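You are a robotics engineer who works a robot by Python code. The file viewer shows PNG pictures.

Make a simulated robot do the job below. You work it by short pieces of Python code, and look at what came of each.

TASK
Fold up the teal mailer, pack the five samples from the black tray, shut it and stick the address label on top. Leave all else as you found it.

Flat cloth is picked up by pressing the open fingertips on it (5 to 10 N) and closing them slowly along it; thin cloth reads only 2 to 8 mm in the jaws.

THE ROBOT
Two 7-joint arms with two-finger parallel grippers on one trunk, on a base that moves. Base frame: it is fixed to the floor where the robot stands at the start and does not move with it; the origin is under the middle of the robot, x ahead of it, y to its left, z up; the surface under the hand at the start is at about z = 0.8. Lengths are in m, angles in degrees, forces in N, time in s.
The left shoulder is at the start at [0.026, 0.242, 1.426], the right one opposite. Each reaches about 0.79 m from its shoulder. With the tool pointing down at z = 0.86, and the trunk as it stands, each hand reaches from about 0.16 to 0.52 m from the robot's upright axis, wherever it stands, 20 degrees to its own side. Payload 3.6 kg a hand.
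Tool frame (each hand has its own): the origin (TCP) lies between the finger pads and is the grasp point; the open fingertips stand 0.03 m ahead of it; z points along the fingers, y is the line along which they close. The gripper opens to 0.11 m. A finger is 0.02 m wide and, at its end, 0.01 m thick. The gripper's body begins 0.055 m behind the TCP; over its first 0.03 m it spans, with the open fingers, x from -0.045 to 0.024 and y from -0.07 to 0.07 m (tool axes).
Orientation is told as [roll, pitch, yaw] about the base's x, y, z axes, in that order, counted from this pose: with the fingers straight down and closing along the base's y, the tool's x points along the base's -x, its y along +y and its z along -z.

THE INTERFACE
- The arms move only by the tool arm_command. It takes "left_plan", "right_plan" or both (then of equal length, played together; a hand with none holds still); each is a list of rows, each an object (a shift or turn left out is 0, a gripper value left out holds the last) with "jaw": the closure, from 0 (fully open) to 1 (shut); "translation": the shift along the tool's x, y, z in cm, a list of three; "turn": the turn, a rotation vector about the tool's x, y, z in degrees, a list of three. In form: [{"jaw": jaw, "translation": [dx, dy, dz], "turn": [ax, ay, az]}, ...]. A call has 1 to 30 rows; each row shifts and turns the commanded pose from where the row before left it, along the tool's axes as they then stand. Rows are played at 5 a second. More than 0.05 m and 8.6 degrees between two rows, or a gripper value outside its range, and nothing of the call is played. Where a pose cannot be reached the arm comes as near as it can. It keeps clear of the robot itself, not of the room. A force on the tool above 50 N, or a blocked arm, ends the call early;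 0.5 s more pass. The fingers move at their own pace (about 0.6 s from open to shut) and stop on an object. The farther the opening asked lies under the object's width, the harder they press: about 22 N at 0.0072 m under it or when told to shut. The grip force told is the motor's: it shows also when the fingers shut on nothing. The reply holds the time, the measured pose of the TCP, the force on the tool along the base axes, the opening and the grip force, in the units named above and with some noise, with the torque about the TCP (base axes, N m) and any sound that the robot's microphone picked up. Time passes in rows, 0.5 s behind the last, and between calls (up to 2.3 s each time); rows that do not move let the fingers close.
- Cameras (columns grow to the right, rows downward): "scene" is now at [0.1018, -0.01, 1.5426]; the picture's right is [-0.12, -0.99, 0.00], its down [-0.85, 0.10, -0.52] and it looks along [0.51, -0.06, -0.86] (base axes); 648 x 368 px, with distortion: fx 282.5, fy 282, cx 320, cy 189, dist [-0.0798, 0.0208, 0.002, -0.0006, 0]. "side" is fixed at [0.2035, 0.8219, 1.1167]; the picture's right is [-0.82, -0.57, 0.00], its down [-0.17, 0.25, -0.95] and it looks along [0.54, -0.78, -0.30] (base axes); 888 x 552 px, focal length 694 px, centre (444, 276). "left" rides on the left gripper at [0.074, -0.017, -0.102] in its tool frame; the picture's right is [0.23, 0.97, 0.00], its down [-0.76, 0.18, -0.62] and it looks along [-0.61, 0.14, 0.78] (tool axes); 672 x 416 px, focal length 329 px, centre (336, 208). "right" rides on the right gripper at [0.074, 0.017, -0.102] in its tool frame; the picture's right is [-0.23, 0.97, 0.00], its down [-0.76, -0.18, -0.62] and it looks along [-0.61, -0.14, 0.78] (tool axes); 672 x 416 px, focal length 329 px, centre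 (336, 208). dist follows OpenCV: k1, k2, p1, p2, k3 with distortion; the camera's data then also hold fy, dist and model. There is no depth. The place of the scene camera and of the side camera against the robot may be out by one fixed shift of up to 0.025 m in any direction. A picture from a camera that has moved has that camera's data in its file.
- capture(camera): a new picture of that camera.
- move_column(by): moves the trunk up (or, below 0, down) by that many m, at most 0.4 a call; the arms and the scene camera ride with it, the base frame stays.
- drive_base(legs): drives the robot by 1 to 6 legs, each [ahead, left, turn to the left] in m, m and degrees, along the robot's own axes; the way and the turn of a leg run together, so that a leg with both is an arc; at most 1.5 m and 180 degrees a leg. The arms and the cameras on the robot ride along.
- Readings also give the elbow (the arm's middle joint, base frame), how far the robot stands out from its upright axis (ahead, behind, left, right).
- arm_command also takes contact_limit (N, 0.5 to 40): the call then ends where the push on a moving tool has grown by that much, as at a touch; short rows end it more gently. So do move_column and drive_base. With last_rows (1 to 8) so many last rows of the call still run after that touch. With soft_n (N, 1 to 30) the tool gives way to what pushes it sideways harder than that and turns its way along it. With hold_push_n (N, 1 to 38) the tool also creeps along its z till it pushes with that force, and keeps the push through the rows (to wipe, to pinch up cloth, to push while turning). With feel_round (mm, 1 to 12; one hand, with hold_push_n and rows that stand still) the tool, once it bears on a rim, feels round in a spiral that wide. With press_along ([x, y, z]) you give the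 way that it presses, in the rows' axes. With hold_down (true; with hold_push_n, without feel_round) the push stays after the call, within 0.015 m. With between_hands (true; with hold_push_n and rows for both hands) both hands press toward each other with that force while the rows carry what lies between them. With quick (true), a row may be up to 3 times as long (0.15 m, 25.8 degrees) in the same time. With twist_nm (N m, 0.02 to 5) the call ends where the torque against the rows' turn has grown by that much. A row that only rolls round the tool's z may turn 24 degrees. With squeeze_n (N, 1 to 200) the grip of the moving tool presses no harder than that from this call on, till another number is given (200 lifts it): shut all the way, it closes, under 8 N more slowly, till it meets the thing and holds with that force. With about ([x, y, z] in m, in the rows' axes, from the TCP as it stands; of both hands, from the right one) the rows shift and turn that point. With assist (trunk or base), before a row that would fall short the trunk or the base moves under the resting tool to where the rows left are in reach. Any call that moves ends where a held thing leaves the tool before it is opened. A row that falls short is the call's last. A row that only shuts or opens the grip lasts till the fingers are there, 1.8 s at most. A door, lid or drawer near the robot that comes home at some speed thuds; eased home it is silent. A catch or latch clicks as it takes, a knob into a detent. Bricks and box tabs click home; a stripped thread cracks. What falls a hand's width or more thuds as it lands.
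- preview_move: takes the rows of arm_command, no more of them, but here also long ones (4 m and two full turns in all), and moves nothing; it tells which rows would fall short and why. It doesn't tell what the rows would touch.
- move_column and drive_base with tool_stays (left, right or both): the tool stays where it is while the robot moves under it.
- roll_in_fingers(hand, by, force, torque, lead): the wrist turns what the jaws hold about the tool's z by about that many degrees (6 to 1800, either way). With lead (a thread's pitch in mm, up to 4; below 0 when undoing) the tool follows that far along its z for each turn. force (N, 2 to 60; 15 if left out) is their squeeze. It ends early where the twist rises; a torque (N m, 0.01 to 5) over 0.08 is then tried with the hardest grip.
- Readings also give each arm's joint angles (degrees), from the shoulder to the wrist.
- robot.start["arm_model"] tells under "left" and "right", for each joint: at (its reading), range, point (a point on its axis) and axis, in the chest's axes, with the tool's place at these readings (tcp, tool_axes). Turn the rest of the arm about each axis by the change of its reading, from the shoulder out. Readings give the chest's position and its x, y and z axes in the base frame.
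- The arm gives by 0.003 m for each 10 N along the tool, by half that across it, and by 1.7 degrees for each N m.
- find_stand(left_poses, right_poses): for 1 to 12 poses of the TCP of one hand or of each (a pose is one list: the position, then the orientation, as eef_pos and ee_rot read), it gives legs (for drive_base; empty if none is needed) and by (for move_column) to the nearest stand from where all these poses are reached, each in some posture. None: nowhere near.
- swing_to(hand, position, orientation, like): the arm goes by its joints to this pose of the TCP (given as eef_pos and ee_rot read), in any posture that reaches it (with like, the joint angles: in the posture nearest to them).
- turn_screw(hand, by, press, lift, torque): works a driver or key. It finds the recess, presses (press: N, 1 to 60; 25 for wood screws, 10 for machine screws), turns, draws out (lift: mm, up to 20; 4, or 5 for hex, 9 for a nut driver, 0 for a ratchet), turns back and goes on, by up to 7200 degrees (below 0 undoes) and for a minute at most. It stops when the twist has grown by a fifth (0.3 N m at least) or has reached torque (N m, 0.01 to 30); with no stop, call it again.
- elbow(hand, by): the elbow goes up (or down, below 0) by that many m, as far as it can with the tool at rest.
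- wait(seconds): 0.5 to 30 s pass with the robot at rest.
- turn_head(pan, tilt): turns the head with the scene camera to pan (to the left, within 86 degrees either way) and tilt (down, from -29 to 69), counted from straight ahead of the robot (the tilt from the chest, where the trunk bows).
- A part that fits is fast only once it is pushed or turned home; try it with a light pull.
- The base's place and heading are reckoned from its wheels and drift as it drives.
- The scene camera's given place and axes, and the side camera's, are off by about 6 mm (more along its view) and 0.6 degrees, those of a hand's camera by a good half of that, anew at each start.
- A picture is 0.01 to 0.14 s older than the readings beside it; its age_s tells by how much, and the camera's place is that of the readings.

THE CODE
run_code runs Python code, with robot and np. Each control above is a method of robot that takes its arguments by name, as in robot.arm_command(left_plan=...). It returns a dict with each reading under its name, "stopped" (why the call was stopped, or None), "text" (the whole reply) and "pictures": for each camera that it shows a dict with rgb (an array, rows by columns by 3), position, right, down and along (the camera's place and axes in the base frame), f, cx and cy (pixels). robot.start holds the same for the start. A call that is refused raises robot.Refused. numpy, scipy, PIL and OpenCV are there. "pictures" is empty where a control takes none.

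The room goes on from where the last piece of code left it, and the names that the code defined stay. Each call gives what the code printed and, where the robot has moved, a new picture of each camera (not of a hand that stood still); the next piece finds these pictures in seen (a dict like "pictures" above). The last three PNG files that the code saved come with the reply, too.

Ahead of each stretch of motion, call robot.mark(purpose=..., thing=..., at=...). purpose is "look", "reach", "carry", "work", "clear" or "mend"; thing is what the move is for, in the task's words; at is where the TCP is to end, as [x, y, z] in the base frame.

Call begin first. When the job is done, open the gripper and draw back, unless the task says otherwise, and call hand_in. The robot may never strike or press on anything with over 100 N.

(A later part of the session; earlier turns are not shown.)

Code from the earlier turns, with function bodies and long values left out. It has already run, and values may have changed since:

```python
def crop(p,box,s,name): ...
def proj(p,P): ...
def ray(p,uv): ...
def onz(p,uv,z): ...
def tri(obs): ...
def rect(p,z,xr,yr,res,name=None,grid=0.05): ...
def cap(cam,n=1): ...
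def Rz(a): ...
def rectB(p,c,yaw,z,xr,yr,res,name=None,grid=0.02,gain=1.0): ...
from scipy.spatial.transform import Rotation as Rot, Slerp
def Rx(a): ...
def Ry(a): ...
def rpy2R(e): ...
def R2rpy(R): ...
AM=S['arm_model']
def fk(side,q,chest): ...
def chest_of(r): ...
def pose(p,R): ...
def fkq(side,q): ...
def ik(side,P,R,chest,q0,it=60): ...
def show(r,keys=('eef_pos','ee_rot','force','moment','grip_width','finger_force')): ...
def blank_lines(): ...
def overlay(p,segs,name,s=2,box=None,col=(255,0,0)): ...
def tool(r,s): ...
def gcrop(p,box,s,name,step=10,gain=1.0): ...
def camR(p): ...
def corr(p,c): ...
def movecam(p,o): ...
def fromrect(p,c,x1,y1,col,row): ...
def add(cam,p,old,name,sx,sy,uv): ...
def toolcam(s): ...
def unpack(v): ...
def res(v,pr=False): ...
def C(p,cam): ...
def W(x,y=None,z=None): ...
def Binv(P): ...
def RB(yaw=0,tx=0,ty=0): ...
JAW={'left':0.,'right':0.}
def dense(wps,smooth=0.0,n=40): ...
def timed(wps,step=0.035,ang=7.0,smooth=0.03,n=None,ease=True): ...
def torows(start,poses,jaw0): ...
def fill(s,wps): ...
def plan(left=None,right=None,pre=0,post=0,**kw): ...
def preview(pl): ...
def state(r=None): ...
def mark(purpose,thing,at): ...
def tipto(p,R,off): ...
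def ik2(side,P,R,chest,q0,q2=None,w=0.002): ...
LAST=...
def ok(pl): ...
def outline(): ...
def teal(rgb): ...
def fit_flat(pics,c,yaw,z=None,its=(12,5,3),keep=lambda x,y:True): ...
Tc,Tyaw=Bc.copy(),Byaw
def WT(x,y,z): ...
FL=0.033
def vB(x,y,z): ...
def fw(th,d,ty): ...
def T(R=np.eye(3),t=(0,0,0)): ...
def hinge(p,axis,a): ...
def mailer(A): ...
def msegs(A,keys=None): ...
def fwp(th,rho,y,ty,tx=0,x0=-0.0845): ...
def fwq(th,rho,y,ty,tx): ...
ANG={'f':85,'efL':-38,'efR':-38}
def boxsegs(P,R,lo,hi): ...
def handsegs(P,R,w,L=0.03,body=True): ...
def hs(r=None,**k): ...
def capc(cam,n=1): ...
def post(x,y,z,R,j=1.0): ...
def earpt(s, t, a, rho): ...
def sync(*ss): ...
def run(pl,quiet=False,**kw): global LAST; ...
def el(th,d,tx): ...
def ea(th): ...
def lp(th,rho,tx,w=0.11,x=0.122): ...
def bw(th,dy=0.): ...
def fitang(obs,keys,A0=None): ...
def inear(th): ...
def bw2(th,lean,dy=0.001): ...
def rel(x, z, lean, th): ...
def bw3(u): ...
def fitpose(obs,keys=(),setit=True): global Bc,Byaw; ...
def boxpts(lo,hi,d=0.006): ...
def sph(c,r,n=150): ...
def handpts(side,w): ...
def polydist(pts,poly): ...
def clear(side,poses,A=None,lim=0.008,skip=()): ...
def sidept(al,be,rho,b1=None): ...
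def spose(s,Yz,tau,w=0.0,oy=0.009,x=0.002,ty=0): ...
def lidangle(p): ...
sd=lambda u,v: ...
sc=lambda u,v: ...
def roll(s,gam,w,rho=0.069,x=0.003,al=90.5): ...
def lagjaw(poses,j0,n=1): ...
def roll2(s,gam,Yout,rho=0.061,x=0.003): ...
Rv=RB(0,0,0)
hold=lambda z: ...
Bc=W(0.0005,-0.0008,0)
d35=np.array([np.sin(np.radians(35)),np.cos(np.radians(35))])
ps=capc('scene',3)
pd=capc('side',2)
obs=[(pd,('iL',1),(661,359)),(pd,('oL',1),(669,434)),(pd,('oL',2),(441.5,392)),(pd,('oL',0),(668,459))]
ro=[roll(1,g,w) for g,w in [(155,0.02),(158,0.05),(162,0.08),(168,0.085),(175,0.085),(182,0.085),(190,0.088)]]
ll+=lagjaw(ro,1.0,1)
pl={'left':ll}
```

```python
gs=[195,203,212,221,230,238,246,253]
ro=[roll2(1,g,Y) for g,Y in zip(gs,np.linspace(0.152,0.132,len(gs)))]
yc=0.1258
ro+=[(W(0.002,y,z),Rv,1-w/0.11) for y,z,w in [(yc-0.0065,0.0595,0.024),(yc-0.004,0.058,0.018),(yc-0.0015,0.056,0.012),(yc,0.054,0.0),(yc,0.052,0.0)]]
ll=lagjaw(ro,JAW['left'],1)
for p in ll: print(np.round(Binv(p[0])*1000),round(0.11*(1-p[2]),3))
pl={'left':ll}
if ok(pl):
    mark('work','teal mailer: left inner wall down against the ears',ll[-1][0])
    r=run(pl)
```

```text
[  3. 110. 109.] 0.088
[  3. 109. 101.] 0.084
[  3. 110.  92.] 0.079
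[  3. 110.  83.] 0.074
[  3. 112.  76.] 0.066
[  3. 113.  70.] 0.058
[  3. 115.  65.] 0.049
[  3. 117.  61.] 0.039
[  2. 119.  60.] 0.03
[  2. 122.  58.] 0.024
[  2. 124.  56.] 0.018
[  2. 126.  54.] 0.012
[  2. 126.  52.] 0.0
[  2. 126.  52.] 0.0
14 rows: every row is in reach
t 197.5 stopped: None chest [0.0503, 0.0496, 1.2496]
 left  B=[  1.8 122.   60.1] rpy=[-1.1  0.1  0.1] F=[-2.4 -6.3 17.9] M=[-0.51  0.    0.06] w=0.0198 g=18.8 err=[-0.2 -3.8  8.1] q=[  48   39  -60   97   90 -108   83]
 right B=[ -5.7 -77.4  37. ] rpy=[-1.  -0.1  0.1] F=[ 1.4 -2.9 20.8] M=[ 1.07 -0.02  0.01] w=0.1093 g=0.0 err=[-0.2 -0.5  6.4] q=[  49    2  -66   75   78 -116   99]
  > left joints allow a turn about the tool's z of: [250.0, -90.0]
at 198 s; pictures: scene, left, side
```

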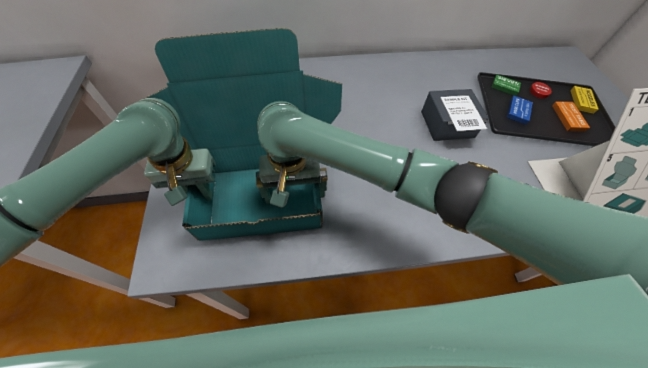

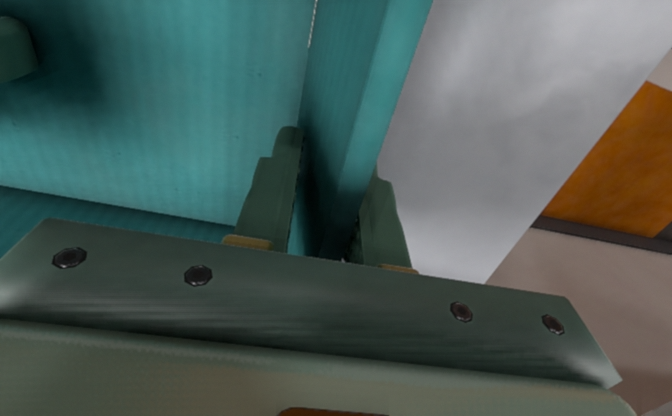

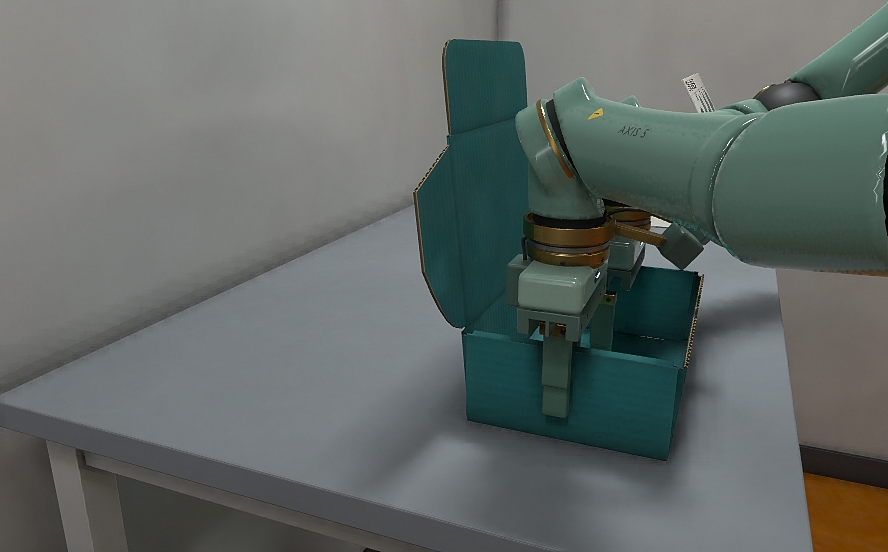

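```python
ps=capc('scene',3); pl_=capc('left',3); pd=capc('side',2)
gcrop(pl_,(240,0,450,260),4,'b.png',step=20,gain=1.8)
gcrop(ps,(170,190,250,250),12,'a.png',step=10,gain=2)
gcrop(pd,(640,320,720,400),10,'c.png',step=10,gain=2)
for uv in [(308,48),(316,0),(300,100)]: print(np.round(Binv(onz(pl_,uv,0.797+0.004))*1000,1))
```

```text
[-33.1 105.9   4. ]
[-51.4 105.9   4. ]
[ -9.5 106.2   4. ]
at 198 s; pictures: b.png, a.png, c.png
```

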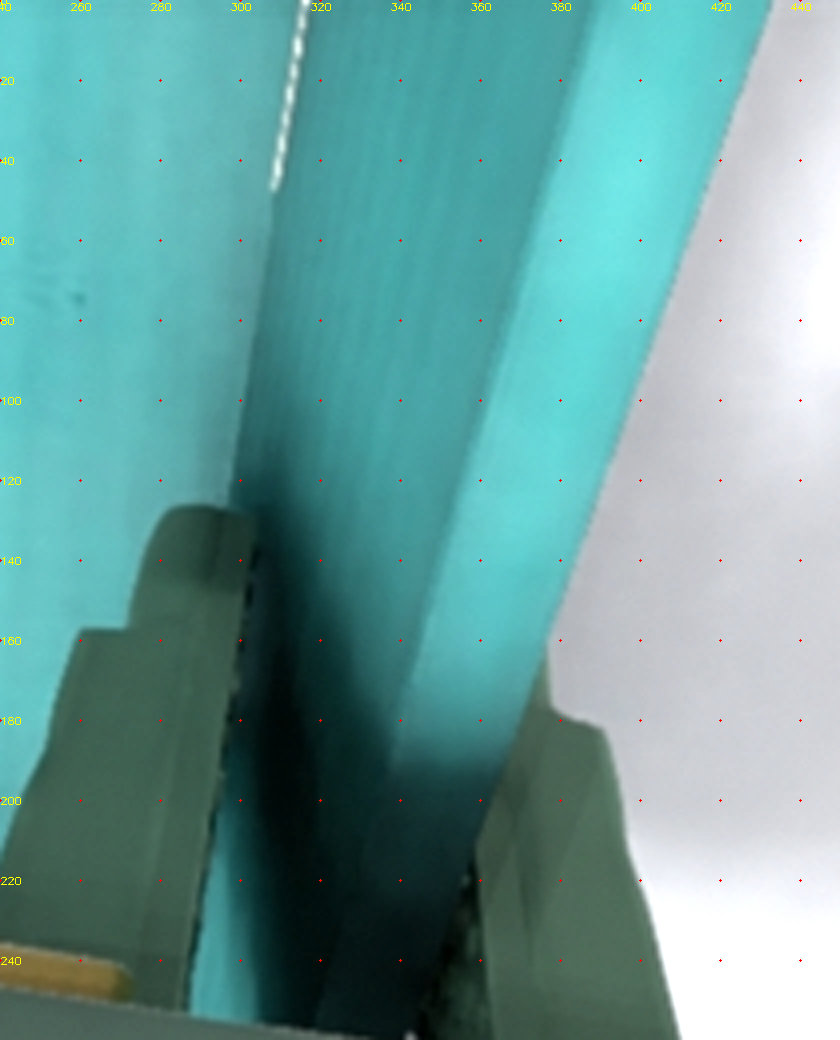

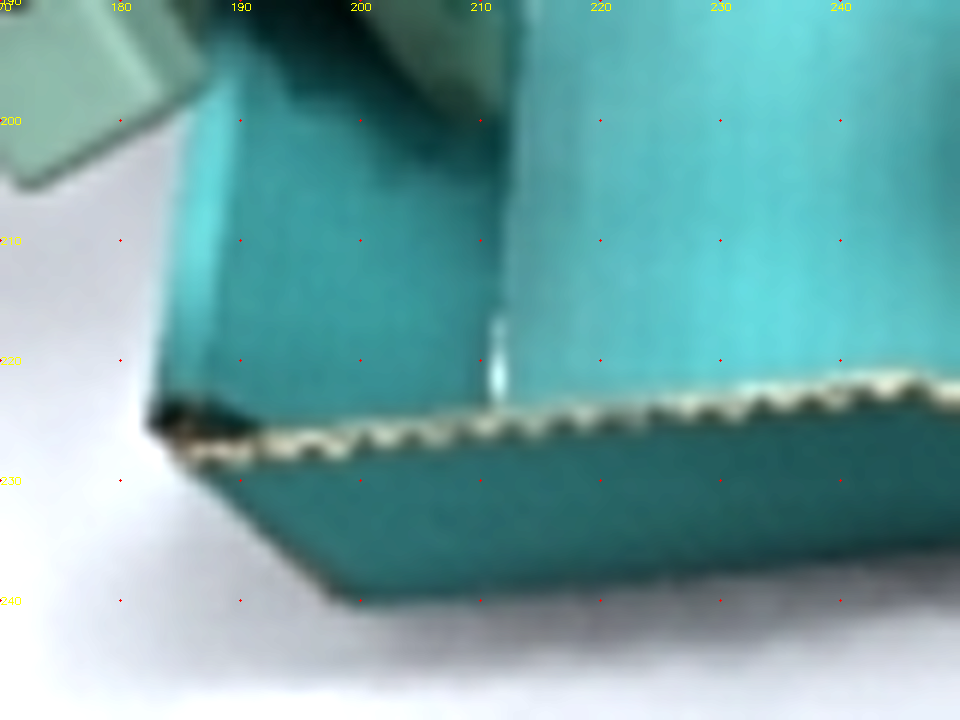

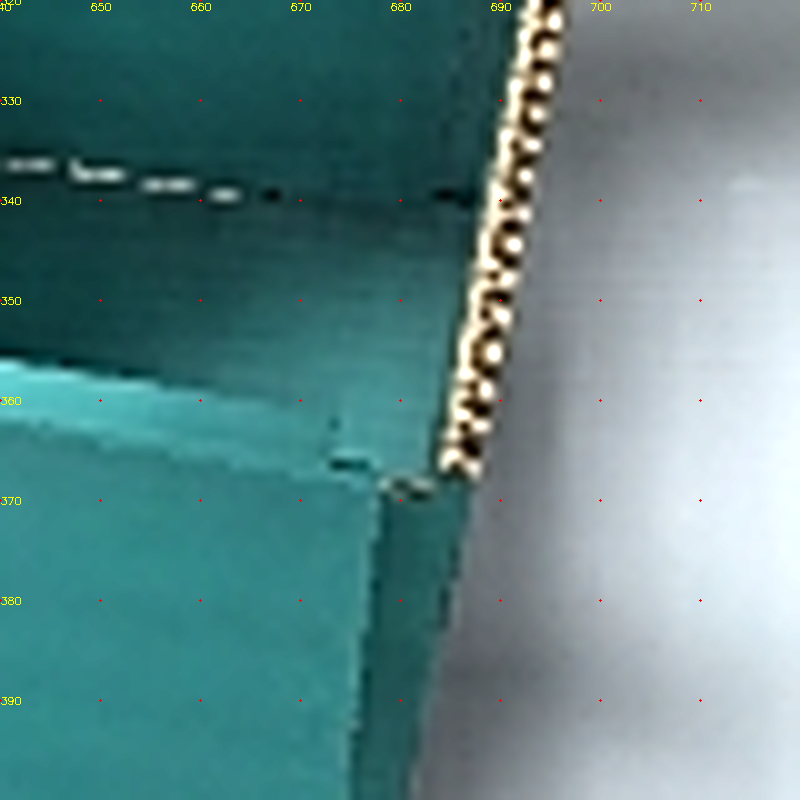

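```python
ll=[(W(0.002,0.1258,z),Rv,1.0) for z in (0.056,0.0595,0.062,0.062,0.062)]
mark('work','teal mailer: left inner wall out against the ears',ll[-1][0])
r=run({'left':ll})
```

```text
t 199.0 stopped: None chest [0.0511, 0.0518, 1.2489]
 left  B=[  2.8 125.3  60.7] rpy=[0.3 0.2 0.1] F=[-1.8  2.8  0.1] M=[ 0.02 -0.15  0.  ] w=0.009 g=21.5 err=[ 0.8 -0.5 -1.3] q=[  48   39  -61   97   90 -110   84]
 right B=[ -6.6 -76.8  36.1] rpy=[-1.   0.1  0.3] F=[-1.  -4.9 21.9] M=[1.07 0.03 0.05] w=0.1089 g=0.0 err=[-1.1  0.1  5.5] q=[  49    2  -66   75   78 -116  100]
  > left joints allow a turn about the tool's z of: [250.0, -80.0]
at 199 s; pictures: scene, left, side
```

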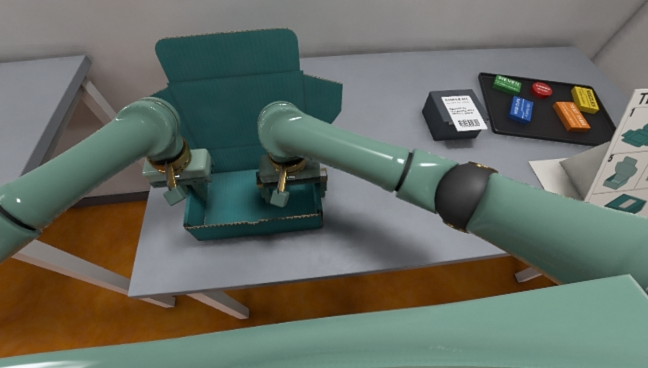

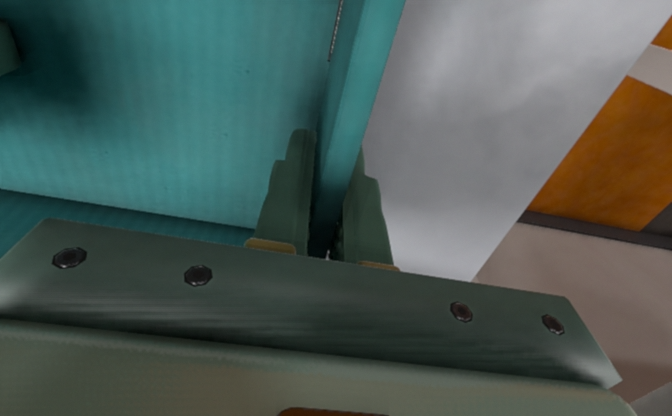

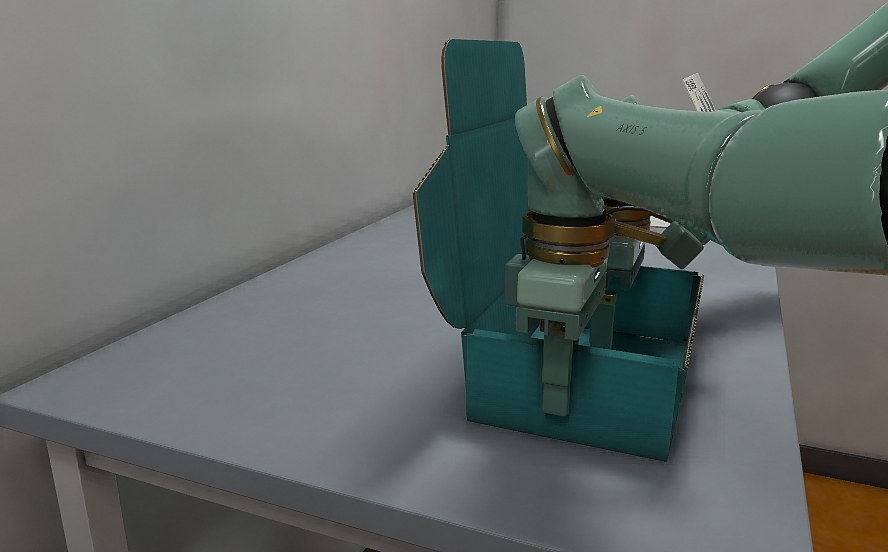

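```python
ANG.update(oL=90,iL=180,efL=90,ebL=90)
yy=0.1258
wps=[(W(0.0,yy,z),RB(0,0,-t),1.0) for z,t in [(0.059,2),(0.055,7),(0.050,12),(0.045,17),(0.041,20),(0.038,20),(0.035,20),(0.033,20)]]
clear('left',wps,skip=('oL','iL','efL','ebL','floor'))
pl={'left':wps+[wps[-1]]*1}
if ok(pl):
    mark('work','teal mailer: press the left wall top down',wps[-1][0])
    r=run(pl,squeeze_n=7)
```

```text
7 [ 11. 126.   2.] f+/table -0, f-/table -0, cam/f 7
9 rows: every row is in reach
t 200.9 stopped: None chest [0.0496, 0.0508, 1.2504]
 left  B=[  0.8 126.5  41.8] rpy=[  0.3 -19.5  -0.1] F=[ 1.5  4.8 22. ] M=[-0.04  0.62  0.12] w=0.0096 g=8.0 err=[0.8 0.7 8.8] q=[ 38  43 -60 108  60 -92  83]
 right B=[ -6.8 -76.9  36. ] rpy=[-1.   0.   0.3] F=[ 0.5 -2.6 20.7] M=[ 1.03 -0.04  0.01] w=0.1094 g=0.0 err=[-1.3  0.   5.4] q=[  49    2  -66   75   78 -116  100]
  > left joints allow a turn about the tool's z of: [290.0, -130.0]
  > heard: click, click
at 201 s; pictures: scene, left, side
```

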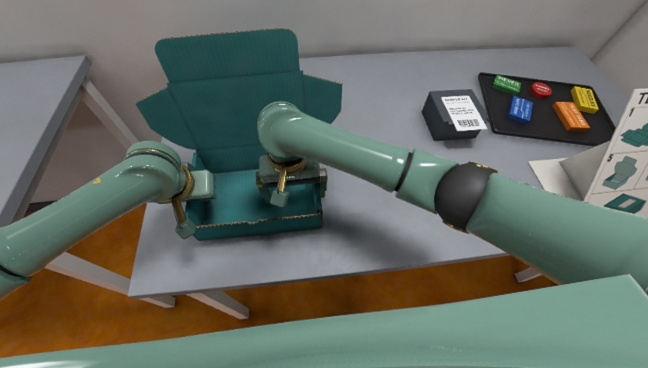

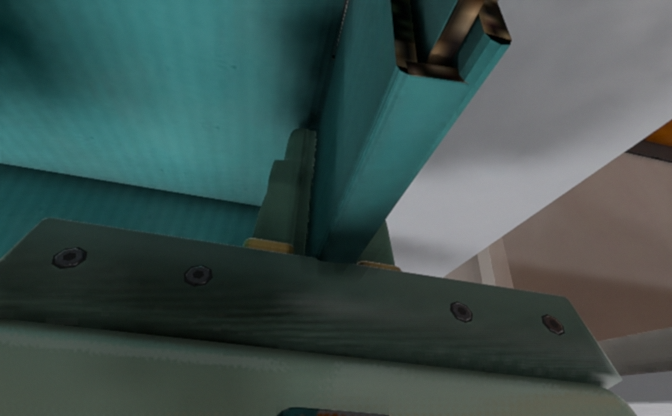

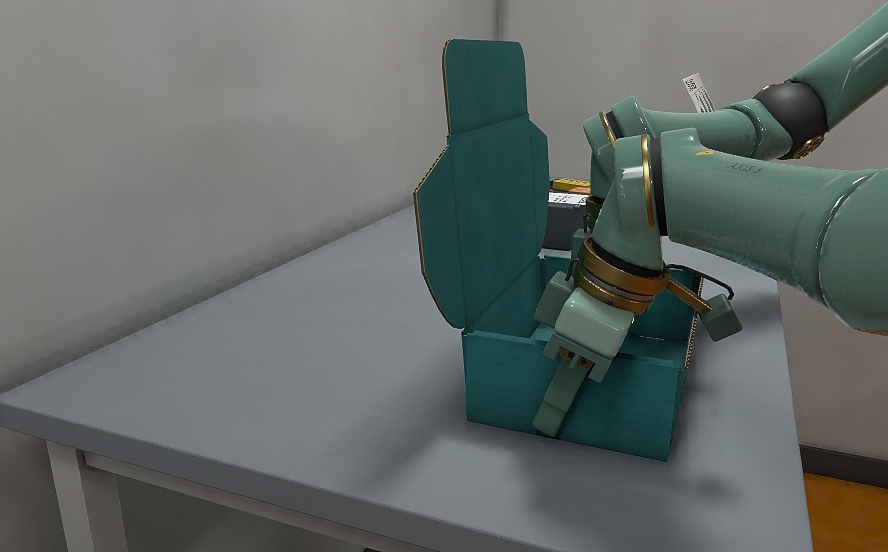

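```python
ps=capc('scene',6); pd=capc('side',3)
gcrop(ps,(410,55,648,215),6,'a.png',step=10,gain=1.1)
gcrop(ps,(490,130,648,300),7,'b.png',step=10,gain=1.0)
```

```text
at 201 s; pictures: a.png, b.png
```

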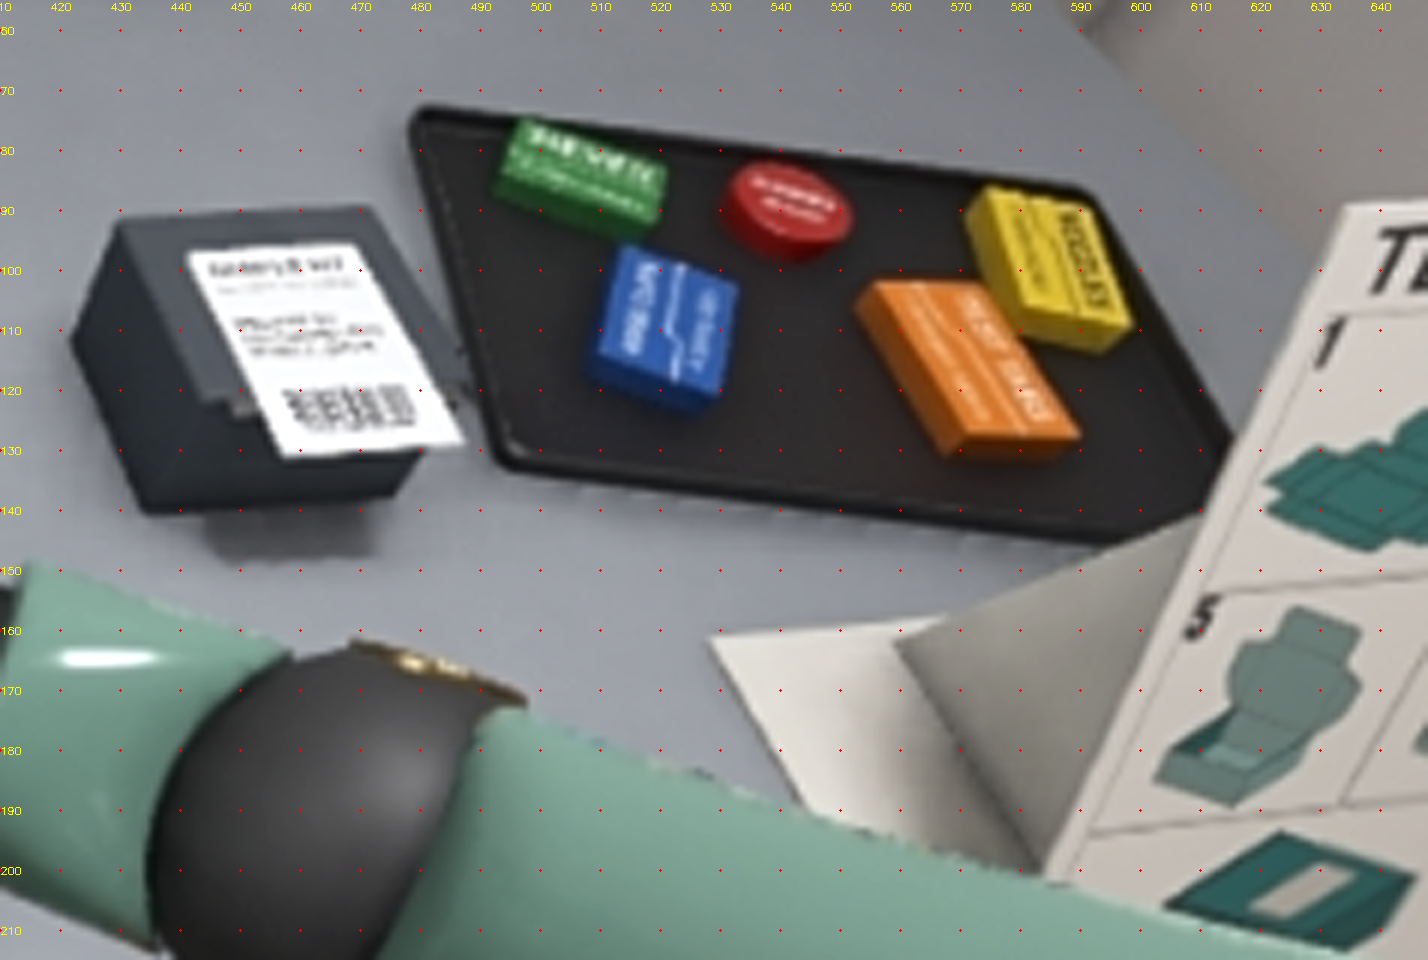

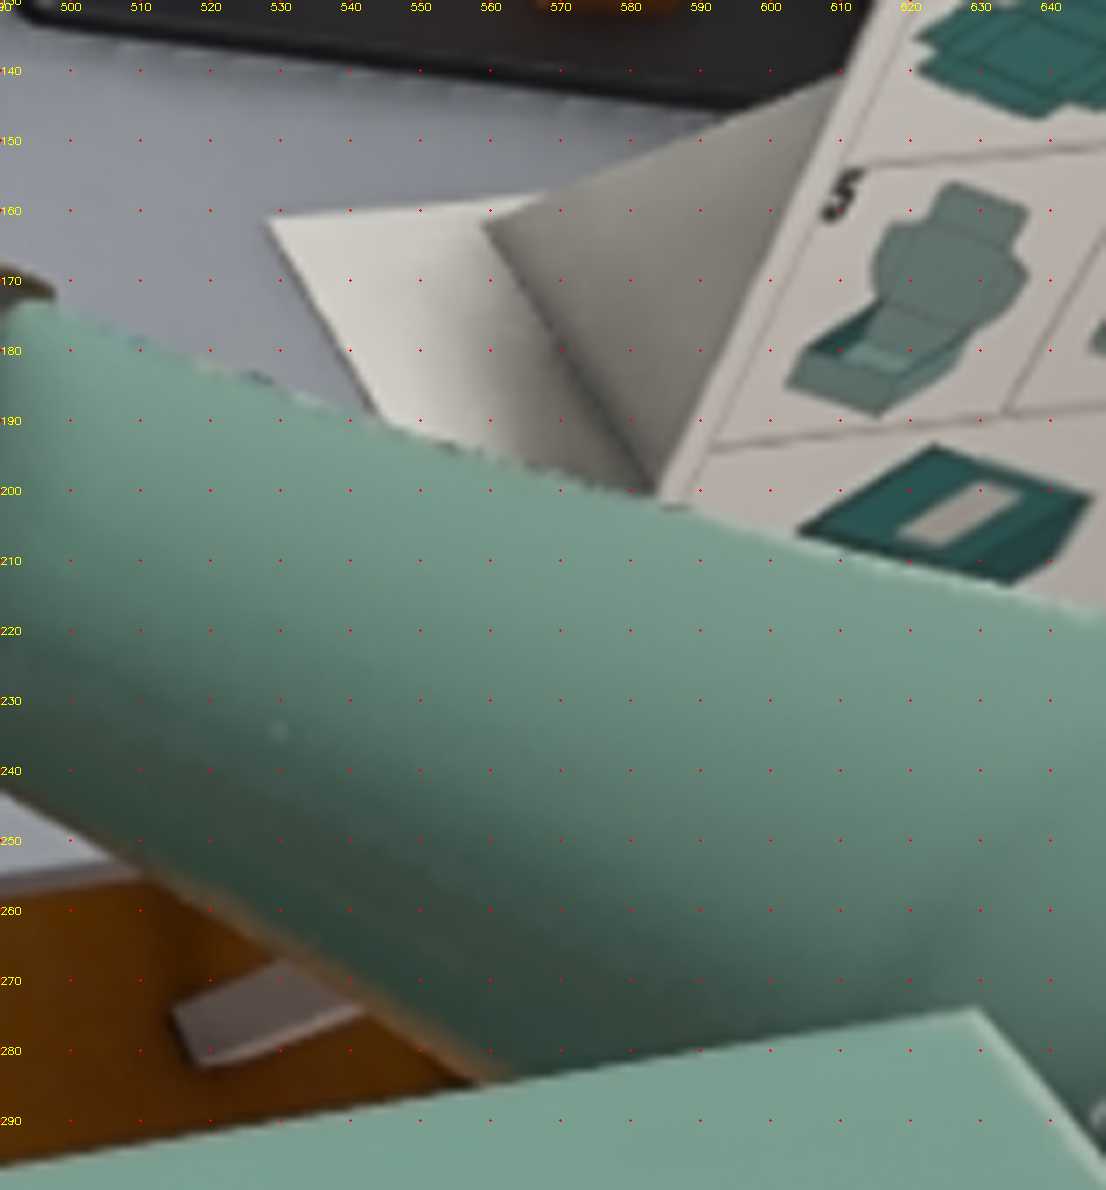

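```python
Tinv=lambda P:Rz(Tyaw).T@(np.array(P)-Tc)
def TT(p,uvs,z): return np.array([Tinv(onz(p,uv,0.797+z)) for uv in uvs])
S0={'green':[(496,74),(521,81.5),(520,88),(494,82.5)],'blue':[(513,95),(532.5,101.5),(529.5,120),(509.5,113.5)],'orange':[(555,101),(574,101.5),(590,127),(570,127)],'yellow':[(573.5,85),(589,88),(598.5,109),(582,108)],'red':[(531.5,86),(540,81.5),(551.5,90),(543,94.5)]}
for k,v in S0.items():
    q=TT(ps,v,0.028); print(k,np.round(q.mean(0)[:2],3),np.round(q[:,:2],3).tolist())
print('tray',np.round(TT(ps,[(478,72),(592,86),(615,128),(493,133)],0.015),3))
print('disp base',np.round(TT(ps,[(421.5,111.5),(433,140.5),(475.5,137)],0.0),3))
print('label',np.round(TT(ps,[(441,96.5),(469,95),(487,128.5),(456.5,131)],0.06),3))
print('card base',np.round(TT(ps,[(528,161),(559,162)],0.002),3))
X,e=tri([(ps,(633,88.5)),(pd,(682,79))]); print('card top',np.round(Tinv(X),3),e)
print('box',Tinv(Bc),'robot',Tinv([0.017,0.0456,0]))
rectB(ps,Tc,Tyaw,0.797+0.028,(-0.15,0.35),(-1.0,-0.3),0.0006,'a.png',grid=0.05)
gcrop(pd,(520,50,800,260),5,'b.png',step=20)
```

```text
green [ 0.197 -0.658] [[0.233, -0.637], [0.194, -0.701], [0.166, -0.682], [0.195, -0.611]]
blue [ 0.088 -0.643] [[0.138, -0.644], [0.107, -0.69], [0.039, -0.642], [0.067, -0.596]]
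orange [ 0.052 -0.784] [[0.105, -0.762], [0.098, -0.821], [-0.0, -0.806], [0.005, -0.747]]
yellow [ 0.113 -0.871] [[0.168, -0.866], [0.151, -0.909], [0.063, -0.879], [0.071, -0.829]]
red [ 0.162 -0.752] [[0.172, -0.724], [0.19, -0.763], [0.151, -0.779], [0.134, -0.74]]
tray [[ 0.263 -0.596  0.015]
 [ 0.174 -0.947  0.015]
 [ 0.    -0.899  0.015]
 [ 0.014 -0.529  0.015]]
disp base [[ 0.122 -0.369  0.   ]
 [ 0.016 -0.367  0.   ]
 [ 0.016 -0.487  0.   ]]
label [[ 0.113 -0.401  0.06 ]
 [ 0.113 -0.481  0.06 ]
 [-0.008 -0.478  0.06 ]
 [-0.009 -0.397  0.06 ]]
card base [[-0.075 -0.593  0.002]
 [-0.087 -0.677  0.002]]
card top [-0.118 -0.587  0.266] [array([-0.1,  0.6]), array([-0.4, -0.4])]
box [-0.11    0.0781  0.    ] robot [-0.5515 -0.0142 -0.797 ]
at 201 s; pictures: a.png, b.png
```

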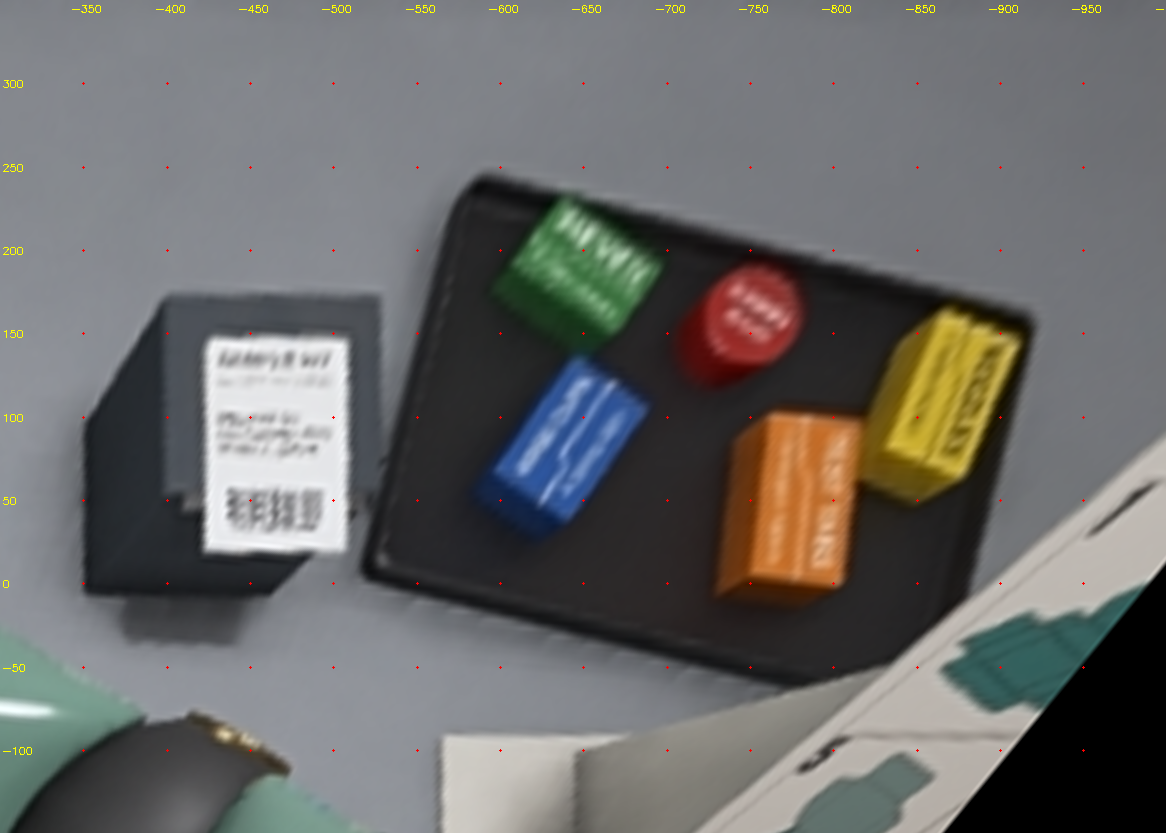

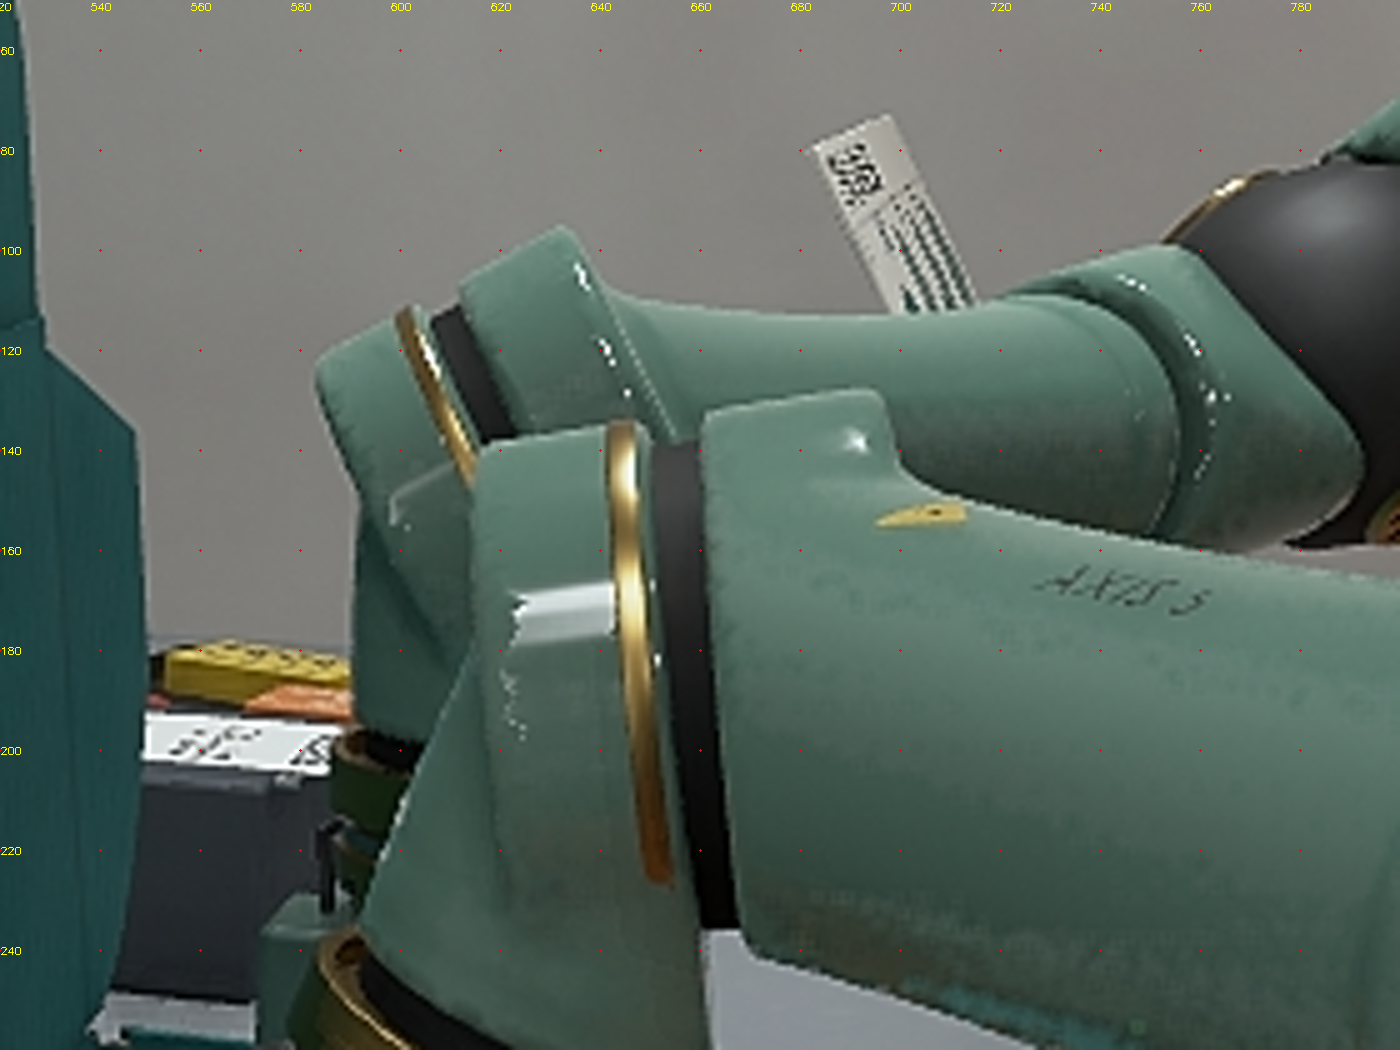

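```python
print(robot.start['text'][:1800])
for s in ['left','right']:
    m=AM[s]; print(s,m['range']); print(np.round(m['point'],3).tolist()); print(np.round(m['axis'],2).tolist(), m['at'], m['tcp'])
P,R,pts=fk('right',LAST['right_joint angles'],chest_of(LAST))
print([round(float(np.linalg.norm(b-a)),3) for a,b in zip(pts,pts[1:]+[P])]); print(np.round([Tinv(p) for p in pts+[P]],3))
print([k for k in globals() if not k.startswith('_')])
```

```text
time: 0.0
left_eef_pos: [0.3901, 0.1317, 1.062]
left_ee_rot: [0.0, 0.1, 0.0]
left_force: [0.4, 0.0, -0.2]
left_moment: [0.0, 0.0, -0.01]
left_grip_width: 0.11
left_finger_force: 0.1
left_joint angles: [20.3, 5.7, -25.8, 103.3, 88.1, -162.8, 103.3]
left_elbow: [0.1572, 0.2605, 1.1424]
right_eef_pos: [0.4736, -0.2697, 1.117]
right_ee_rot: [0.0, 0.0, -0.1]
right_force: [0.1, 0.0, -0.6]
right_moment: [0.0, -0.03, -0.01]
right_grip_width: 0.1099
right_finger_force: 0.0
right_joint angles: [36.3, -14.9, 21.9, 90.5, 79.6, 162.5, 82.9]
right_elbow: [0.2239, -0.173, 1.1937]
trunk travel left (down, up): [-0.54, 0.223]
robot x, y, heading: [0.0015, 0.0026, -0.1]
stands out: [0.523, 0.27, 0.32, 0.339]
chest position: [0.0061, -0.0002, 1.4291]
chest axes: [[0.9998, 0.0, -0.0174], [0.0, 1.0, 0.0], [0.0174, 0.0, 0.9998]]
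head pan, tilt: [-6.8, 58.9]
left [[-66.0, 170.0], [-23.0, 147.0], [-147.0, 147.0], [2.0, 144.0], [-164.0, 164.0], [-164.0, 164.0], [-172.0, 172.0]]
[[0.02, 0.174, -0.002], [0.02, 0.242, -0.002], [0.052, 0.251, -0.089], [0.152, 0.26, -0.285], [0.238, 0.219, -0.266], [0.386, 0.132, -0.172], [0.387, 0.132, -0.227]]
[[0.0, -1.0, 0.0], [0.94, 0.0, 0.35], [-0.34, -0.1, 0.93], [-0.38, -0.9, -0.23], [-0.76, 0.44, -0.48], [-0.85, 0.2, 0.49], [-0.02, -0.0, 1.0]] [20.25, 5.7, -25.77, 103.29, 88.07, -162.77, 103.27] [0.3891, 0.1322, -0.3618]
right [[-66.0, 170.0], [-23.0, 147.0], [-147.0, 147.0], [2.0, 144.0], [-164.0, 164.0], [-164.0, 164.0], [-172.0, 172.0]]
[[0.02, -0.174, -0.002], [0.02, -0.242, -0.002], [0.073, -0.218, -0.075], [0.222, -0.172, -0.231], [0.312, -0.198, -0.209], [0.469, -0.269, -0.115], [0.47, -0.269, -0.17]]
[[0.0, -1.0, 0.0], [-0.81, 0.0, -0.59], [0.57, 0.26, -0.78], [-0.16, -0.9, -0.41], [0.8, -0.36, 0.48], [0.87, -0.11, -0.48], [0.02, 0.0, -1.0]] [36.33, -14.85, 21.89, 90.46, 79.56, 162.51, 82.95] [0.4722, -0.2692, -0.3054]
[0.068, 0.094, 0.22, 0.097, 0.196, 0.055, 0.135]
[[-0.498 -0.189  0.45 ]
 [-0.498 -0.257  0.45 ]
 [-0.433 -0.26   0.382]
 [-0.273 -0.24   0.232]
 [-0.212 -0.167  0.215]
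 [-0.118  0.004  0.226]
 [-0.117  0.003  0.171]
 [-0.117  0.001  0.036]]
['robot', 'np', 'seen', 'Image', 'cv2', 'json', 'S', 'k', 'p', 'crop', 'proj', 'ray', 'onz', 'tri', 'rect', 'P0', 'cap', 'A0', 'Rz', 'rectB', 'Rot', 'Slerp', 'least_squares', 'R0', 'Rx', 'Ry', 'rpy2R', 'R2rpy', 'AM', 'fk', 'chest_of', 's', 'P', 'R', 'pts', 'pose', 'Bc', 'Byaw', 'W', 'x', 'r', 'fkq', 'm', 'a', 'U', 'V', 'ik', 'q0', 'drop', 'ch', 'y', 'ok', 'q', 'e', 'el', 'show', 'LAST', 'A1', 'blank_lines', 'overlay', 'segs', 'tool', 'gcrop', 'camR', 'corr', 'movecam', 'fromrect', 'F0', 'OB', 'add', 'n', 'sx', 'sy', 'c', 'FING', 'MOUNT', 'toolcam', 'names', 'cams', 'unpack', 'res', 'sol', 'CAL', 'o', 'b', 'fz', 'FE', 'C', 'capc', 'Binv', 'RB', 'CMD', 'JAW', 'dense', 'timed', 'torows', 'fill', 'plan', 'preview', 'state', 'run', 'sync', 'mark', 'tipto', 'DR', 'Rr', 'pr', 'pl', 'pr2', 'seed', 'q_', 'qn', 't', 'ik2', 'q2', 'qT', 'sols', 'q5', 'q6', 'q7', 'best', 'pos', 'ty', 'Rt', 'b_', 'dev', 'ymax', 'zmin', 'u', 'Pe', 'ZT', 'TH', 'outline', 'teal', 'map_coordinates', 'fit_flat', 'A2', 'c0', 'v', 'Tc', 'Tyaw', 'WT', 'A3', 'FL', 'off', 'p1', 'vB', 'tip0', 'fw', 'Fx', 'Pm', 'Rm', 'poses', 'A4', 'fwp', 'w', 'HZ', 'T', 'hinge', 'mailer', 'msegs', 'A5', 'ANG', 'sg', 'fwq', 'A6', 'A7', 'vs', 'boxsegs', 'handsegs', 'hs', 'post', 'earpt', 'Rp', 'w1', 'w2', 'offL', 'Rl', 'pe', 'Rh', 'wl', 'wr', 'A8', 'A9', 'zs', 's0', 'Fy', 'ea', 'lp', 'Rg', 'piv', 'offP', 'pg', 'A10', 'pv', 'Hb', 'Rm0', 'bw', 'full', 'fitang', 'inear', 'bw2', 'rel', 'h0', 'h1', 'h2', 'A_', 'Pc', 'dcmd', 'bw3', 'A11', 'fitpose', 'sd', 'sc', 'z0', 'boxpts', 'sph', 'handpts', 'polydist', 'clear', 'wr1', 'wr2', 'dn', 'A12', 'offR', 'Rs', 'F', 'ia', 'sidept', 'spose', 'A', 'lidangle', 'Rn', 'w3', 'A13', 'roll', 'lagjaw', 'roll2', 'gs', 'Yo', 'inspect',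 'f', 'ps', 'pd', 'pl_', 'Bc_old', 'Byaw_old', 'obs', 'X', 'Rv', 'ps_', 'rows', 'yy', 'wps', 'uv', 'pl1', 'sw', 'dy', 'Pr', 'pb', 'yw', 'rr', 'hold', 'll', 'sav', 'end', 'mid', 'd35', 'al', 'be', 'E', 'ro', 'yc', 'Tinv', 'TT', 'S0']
at 201 s; pictures: none, as the robot has not moved
```

```python
print('wall base',np.round(Tinv(onz(ps,(590,262),0.05)),2),np.round(Tinv(onz(ps,(560,250),0.05)),2),'leg',np.round(Tinv(onz(ps,(517,278),0.0)),2))
SM={'green':(0.195,-0.656,-28),'blue':(0.086,-0.641,-34),'orange':(0.05,-0.78,-8.5),'yellow':(0.111,-0.868,-20),'red':(0.16,-0.749,None)}
card=np.array([[-0.118-(0.266-z)*0.45,y,z] for y in np.arange(-0.587,-1.0,-0.02) for z in np.linspace(0.266,0.1,8)])
def segd(a,b,Q):
    t=np.clip((Q-a)@(b-a)/((b-a)@(b-a)),0,1); return np.linalg.norm(a+t[:,None]*(b-a)-Q,axis=1).min()
def elb(S_,Wp,phi,s):
    d=np.linalg.norm(Wp-S_); u=(Wp-S_)/d; a=(0.314**2-0.288**2+d*d)/(2*d); h=np.sqrt(max(0,0.314**2-a*a))
    dn=np.array([0,0,-1.]); dn=dn-(dn@u)*u; dn/=np.linalg.norm(dn); out=s*np.cross(u,dn)
    return S_+a*u+h*(np.cos(np.radians(phi))*dn+np.sin(np.radians(phi))*out)
def shoulder(x,y,h,zc,s):
    fwd=0.026+ (1.429-zc)*0.155
    return np.array([x,y,zc-0.8])+Rz(h)@np.array([fwd,s*0.242,0])
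S_=np.array([-0.498,-0.257,0.45]); print([(p,np.round(elb(S_,np.array([-0.118,0.004,0.226]),p,-1),3).tolist()) for p in (40,60,80)])
resu=[]
for s in (1,-1):
  for h in range(0,91,15):
    for y in np.arange(-0.1,-0.86,-0.05):
      for zc in (1.25,1.31,1.37,1.43):
        S_=shoulder(-0.52,y,-s*h,zc,s); worst=1; tl=[]
        for k,(sx,sy,a) in SM.items():
            if a is None: a=np.degrees(np.arctan2(sy-S_[1],sx-S_[0]))
            got=None
            for t in range(0,51,5):
                Wp=np.array([sx,sy,0.035])+0.19*np.array([-np.sin(np.radians(t))*np.cos(np.radians(a)),-np.sin(np.radians(t))*np.sin(np.radians(a)),np.cos(np.radians(t))])
                if np.linalg.norm(Wp-S_)<0.58: got=t;break
            if got is None: worst=-1;break
            tl.append(got)
            for phi in (35,65):
                E=elb(S_,Wp,phi,s); worst=min(worst,segd(S_,E,card)-0.065,segd(E,Wp,card)-0.055)
        if worst>0.0: resu.append((s,h,round(y,2),zc,round(worst,3),tl))
for r_ in sorted(resu,key=lambda r:(r[0],r[1],-r[4])):
    if r_[4]>0.02 and r_[1]<=60: print(r_)
```

```text
wall base [-0.22 -1.38 -0.75] [-0.14 -1.26 -0.75] leg [-0.23 -1.01 -0.8 ]
[(40, [-0.283, -0.232, 0.223]), (60, [-0.248, -0.251, 0.26]), (80, [-0.219, -0.253, 0.307])]
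at 201 s; pictures: none, as the robot has not moved
```

```python
def evalst(s,x,y,h,zc,phis=(35,65),dmax=0.585,tmax=55,keys=None):
    S_=shoulder(x,y,h,zc,s); out={}
    for k,(sx,sy,a) in SM.items():
        if keys and k not in keys: continue
        if a is None: a=np.degrees(np.arctan2(sy-S_[1],sx-S_[0]))
        best=None
        for t in range(0,tmax+1,5):
            Wp=np.array([sx,sy,0.035])+0.19*np.array([-np.sin(np.radians(t))*np.cos(np.radians(a)),-np.sin(np.radians(t))*np.sin(np.radians(a)),np.cos(np.radians(t))])
            if np.linalg.norm(Wp-S_)<dmax:
                c=min(min(segd(S_,E,card)-0.065,segd(E,Wp,card)-0.055) for E in [elb(S_,Wp,phi,s) for phi in phis])
                if best is None or c>best[0]: best=(round(c,3),t)
        out[k]=best or (-1,99)
    return out
for s in (1,-1):
  for h in range(0,91,15):
    L=[]
    for y in np.arange(-0.1,-0.96,-0.05):
      for zc in (1.25,1.31,1.37,1.43):
        o=evalst(s,-0.51,y,-s*h,zc); L.append((min(v[0] for v in o.values()),round(y,2),zc,o))
    L.sort(key=lambda a:-a[0]); print(s,h,L[0][:3],{k:(float(v[0]),v[1]) for k,v in L[0][3].items()})
```

```text
1 0 (-1, np.float64(-0.1), 1.25) {'green': (-1.0, 99), 'blue': (-1.0, 99), 'orange': (-1.0, 99), 'yellow': (-1.0, 99), 'red': (-1.0, 99)}
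1 15 (np.float64(-0.044), np.float64(-0.75), 1.25) {'green': (0.024, 55), 'blue': (0.029, 55), 'orange': (-0.044, 5), 'yellow': (-0.044, 25), 'red': (-0.033, 55)}
1 30 (np.float64(-0.043), np.float64(-0.7), 1.25) {'green': (0.05, 55), 'blue': (0.038, 55), 'orange': (-0.03, 5), 'yellow': (-0.043, 55), 'red': (0.001, 40)}
1 45 (np.float64(-0.022), np.float64(-0.7), 1.37) {'green': (0.016, 20), 'blue': (0.015, 55), 'orange': (-0.022, 0), 'yellow': (-0.013, 25), 'red': (0.005, 15)}
1 60 (np.float64(-0.012), np.float64(-0.6), 1.31) {'green': (0.055, 45), 'blue': (0.041, 0), 'orange': (-0.012, 5), 'yellow': (-0.006, 5), 'red': (0.015, 30)}
1 75 (np.float64(0.0), np.float64(-0.65), 1.43) {'green': (0.04, 20), 'blue': (0.0, 0), 'orange': (0.002, 0), 'yellow': (0.031, 15), 'red': (0.047, 10)}
1 90 (np.float64(0.011), np.float64(-0.55), 1.43) {'green': (0.046, 20), 'blue': (0.011, 0), 'orange': (0.011, 0), 'yellow': (0.017, 25), 'red': (0.043, 15)}
-1 0 (-1, np.float64(-0.1), 1.25) {'green': (-1.0, 99), 'blue': (-0.013, 55), 'orange': (-1.0, 99), 'yellow': (-1.0, 99), 'red': (-1.0, 99)}
-1 15 (np.float64(-0.045), np.float64(-0.35), 1.25) {'green': (-0.043, 25), 'blue': (-0.045, 15), 'orange': (-0.044, 0), 'yellow': (-0.043, 35), 'red': (-0.043, 50)}
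-1 30 (np.float64(-0.043), np.float64(-0.6), 1.31) {'green': (-0.034, 30), 'blue': (-0.042, 30), 'orange': (-0.043, 45), 'yellow': (-0.043, 5), 'red': (-0.036, 5)}
-1 45 (np.float64(-0.04), np.float64(-0.4), 1.37) {'green': (0.002, 20), 'blue': (-0.039, 0), 'orange': (-0.04, 0), 'yellow': (-0.029, 25), 'red': (0.002, 15)}
-1 60 (np.float64(-0.041), np.float64(-0.65), 1.37) {'green': (0.011, 10), 'blue': (-0.037, 0), 'orange': (-0.041, 10), 'yellow': (-0.031, 0), 'red': (-0.011, 0)}
-1 75 (np.float64(-0.016), np.float64(-0.55), 1.43) {'green': (0.04, 20), 'blue': (-0.006, 0), 'orange': (-0.016, 0), 'yellow': (0.004, 20), 'red': (0.027, 15)}
-1 90 (np.float64(-0.014), np.float64(-0.6), 1.43) {'green': (0.04, 20), 'blue': (-0.006, 0), 'orange': (-0.014, 0), 'yellow': (-0.006, 25), 'red': (0.03, 15)}
at 201 s; pictures: none, as the robot has not moved
```

```python
ch=chest_of(LAST)
def swivel(side,q,ch):
    P,R,pts=fk(side,q,ch); S_,E,Wp=pts[1],pts[3],pts[5]; s=1 if side=='left' else -1
    u=(Wp-S_)/np.linalg.norm(Wp-S_); dn=np.array([0,0,-1.]); dn-=(dn@u)*u; dn/=np.linalg.norm(dn); out=s*np.cross(u,dn)
    return np.degrees(np.arctan2((E-S_)@out,(E-S_)@dn)),np.linalg.norm(Wp-S_)
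QL=np.array([[42,36,-62,104,65,-98,86],[45,30,-68,106,86,-115,103],[34,50,-29,55,124,-101,15],[34,58,-32,89,126,-98,42],[54,39,-62,102,100,-118,94],[48,39,-60,97,90,-108,83],[38,43,-60,108,60,-92,83]],float)
QR=np.array([[51,18,-67,89,87,-117,102],[44,23,-70,100,59,-105,102],[49,2,-66,74,78,-116,100]],float)
def follow(side,q,P1,R1,ch,n=15):
    P,R,_=fk(side,q,ch); sl=Slerp([0,1],Rot.from_matrix([R,R1]))
    for t in np.linspace(0,1,n+1)[1:]: q,e,_=ik(side,P+(P1-P)*t,sl(t).as_matrix(),ch,q)
    return q,e
for side,Q in (('left',QL),('right',QR)):
    for a,b in zip(Q,Q[1:]):
        P,R,_=fk(side,b,ch); q,e=follow(side,a,P,R,ch)
        print(side,np.round(q-b).astype(int),'swivel from',np.round(swivel(side,a,ch),2),'real',np.round(swivel(side,b,ch),2),'model',np.round(swivel(side,q,ch)[0]))
```

```text
left [-1  0  1  0  0 -1  0] swivel from [61.63  0.42] real [59.21  0.41] model 58.0
left [ 3  2 -8  0  4  4 -2] swivel from [59.21  0.41] real [67.99  0.56] model 75.0
left [0 0 0 0 0 0 0] swivel from [67.99  0.56] real [70.08  0.47] model 70.0
left [-1  0  1  0  0 -1  0] swivel from [70.08  0.47] real [66.43  0.42] model 65.0
left [-1  0  1  0  0 -1  0] swivel from [66.43  0.42] real [65.73  0.44] model 65.0
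left [0 0 0 0 0 0 0] swivel from [65.73  0.44] real [65.92  0.4 ] model 66.0
right [ 1  0 -1  0  0  0  0] swivel from [55.5   0.47] real [55.03  0.43] model 56.0
right [ 1  1 -2  0  1  1  0] swivel from [55.03  0.43] real [45.39  0.51] model 48.0
at 201 s; pictures: none, as the robot has not moved
```

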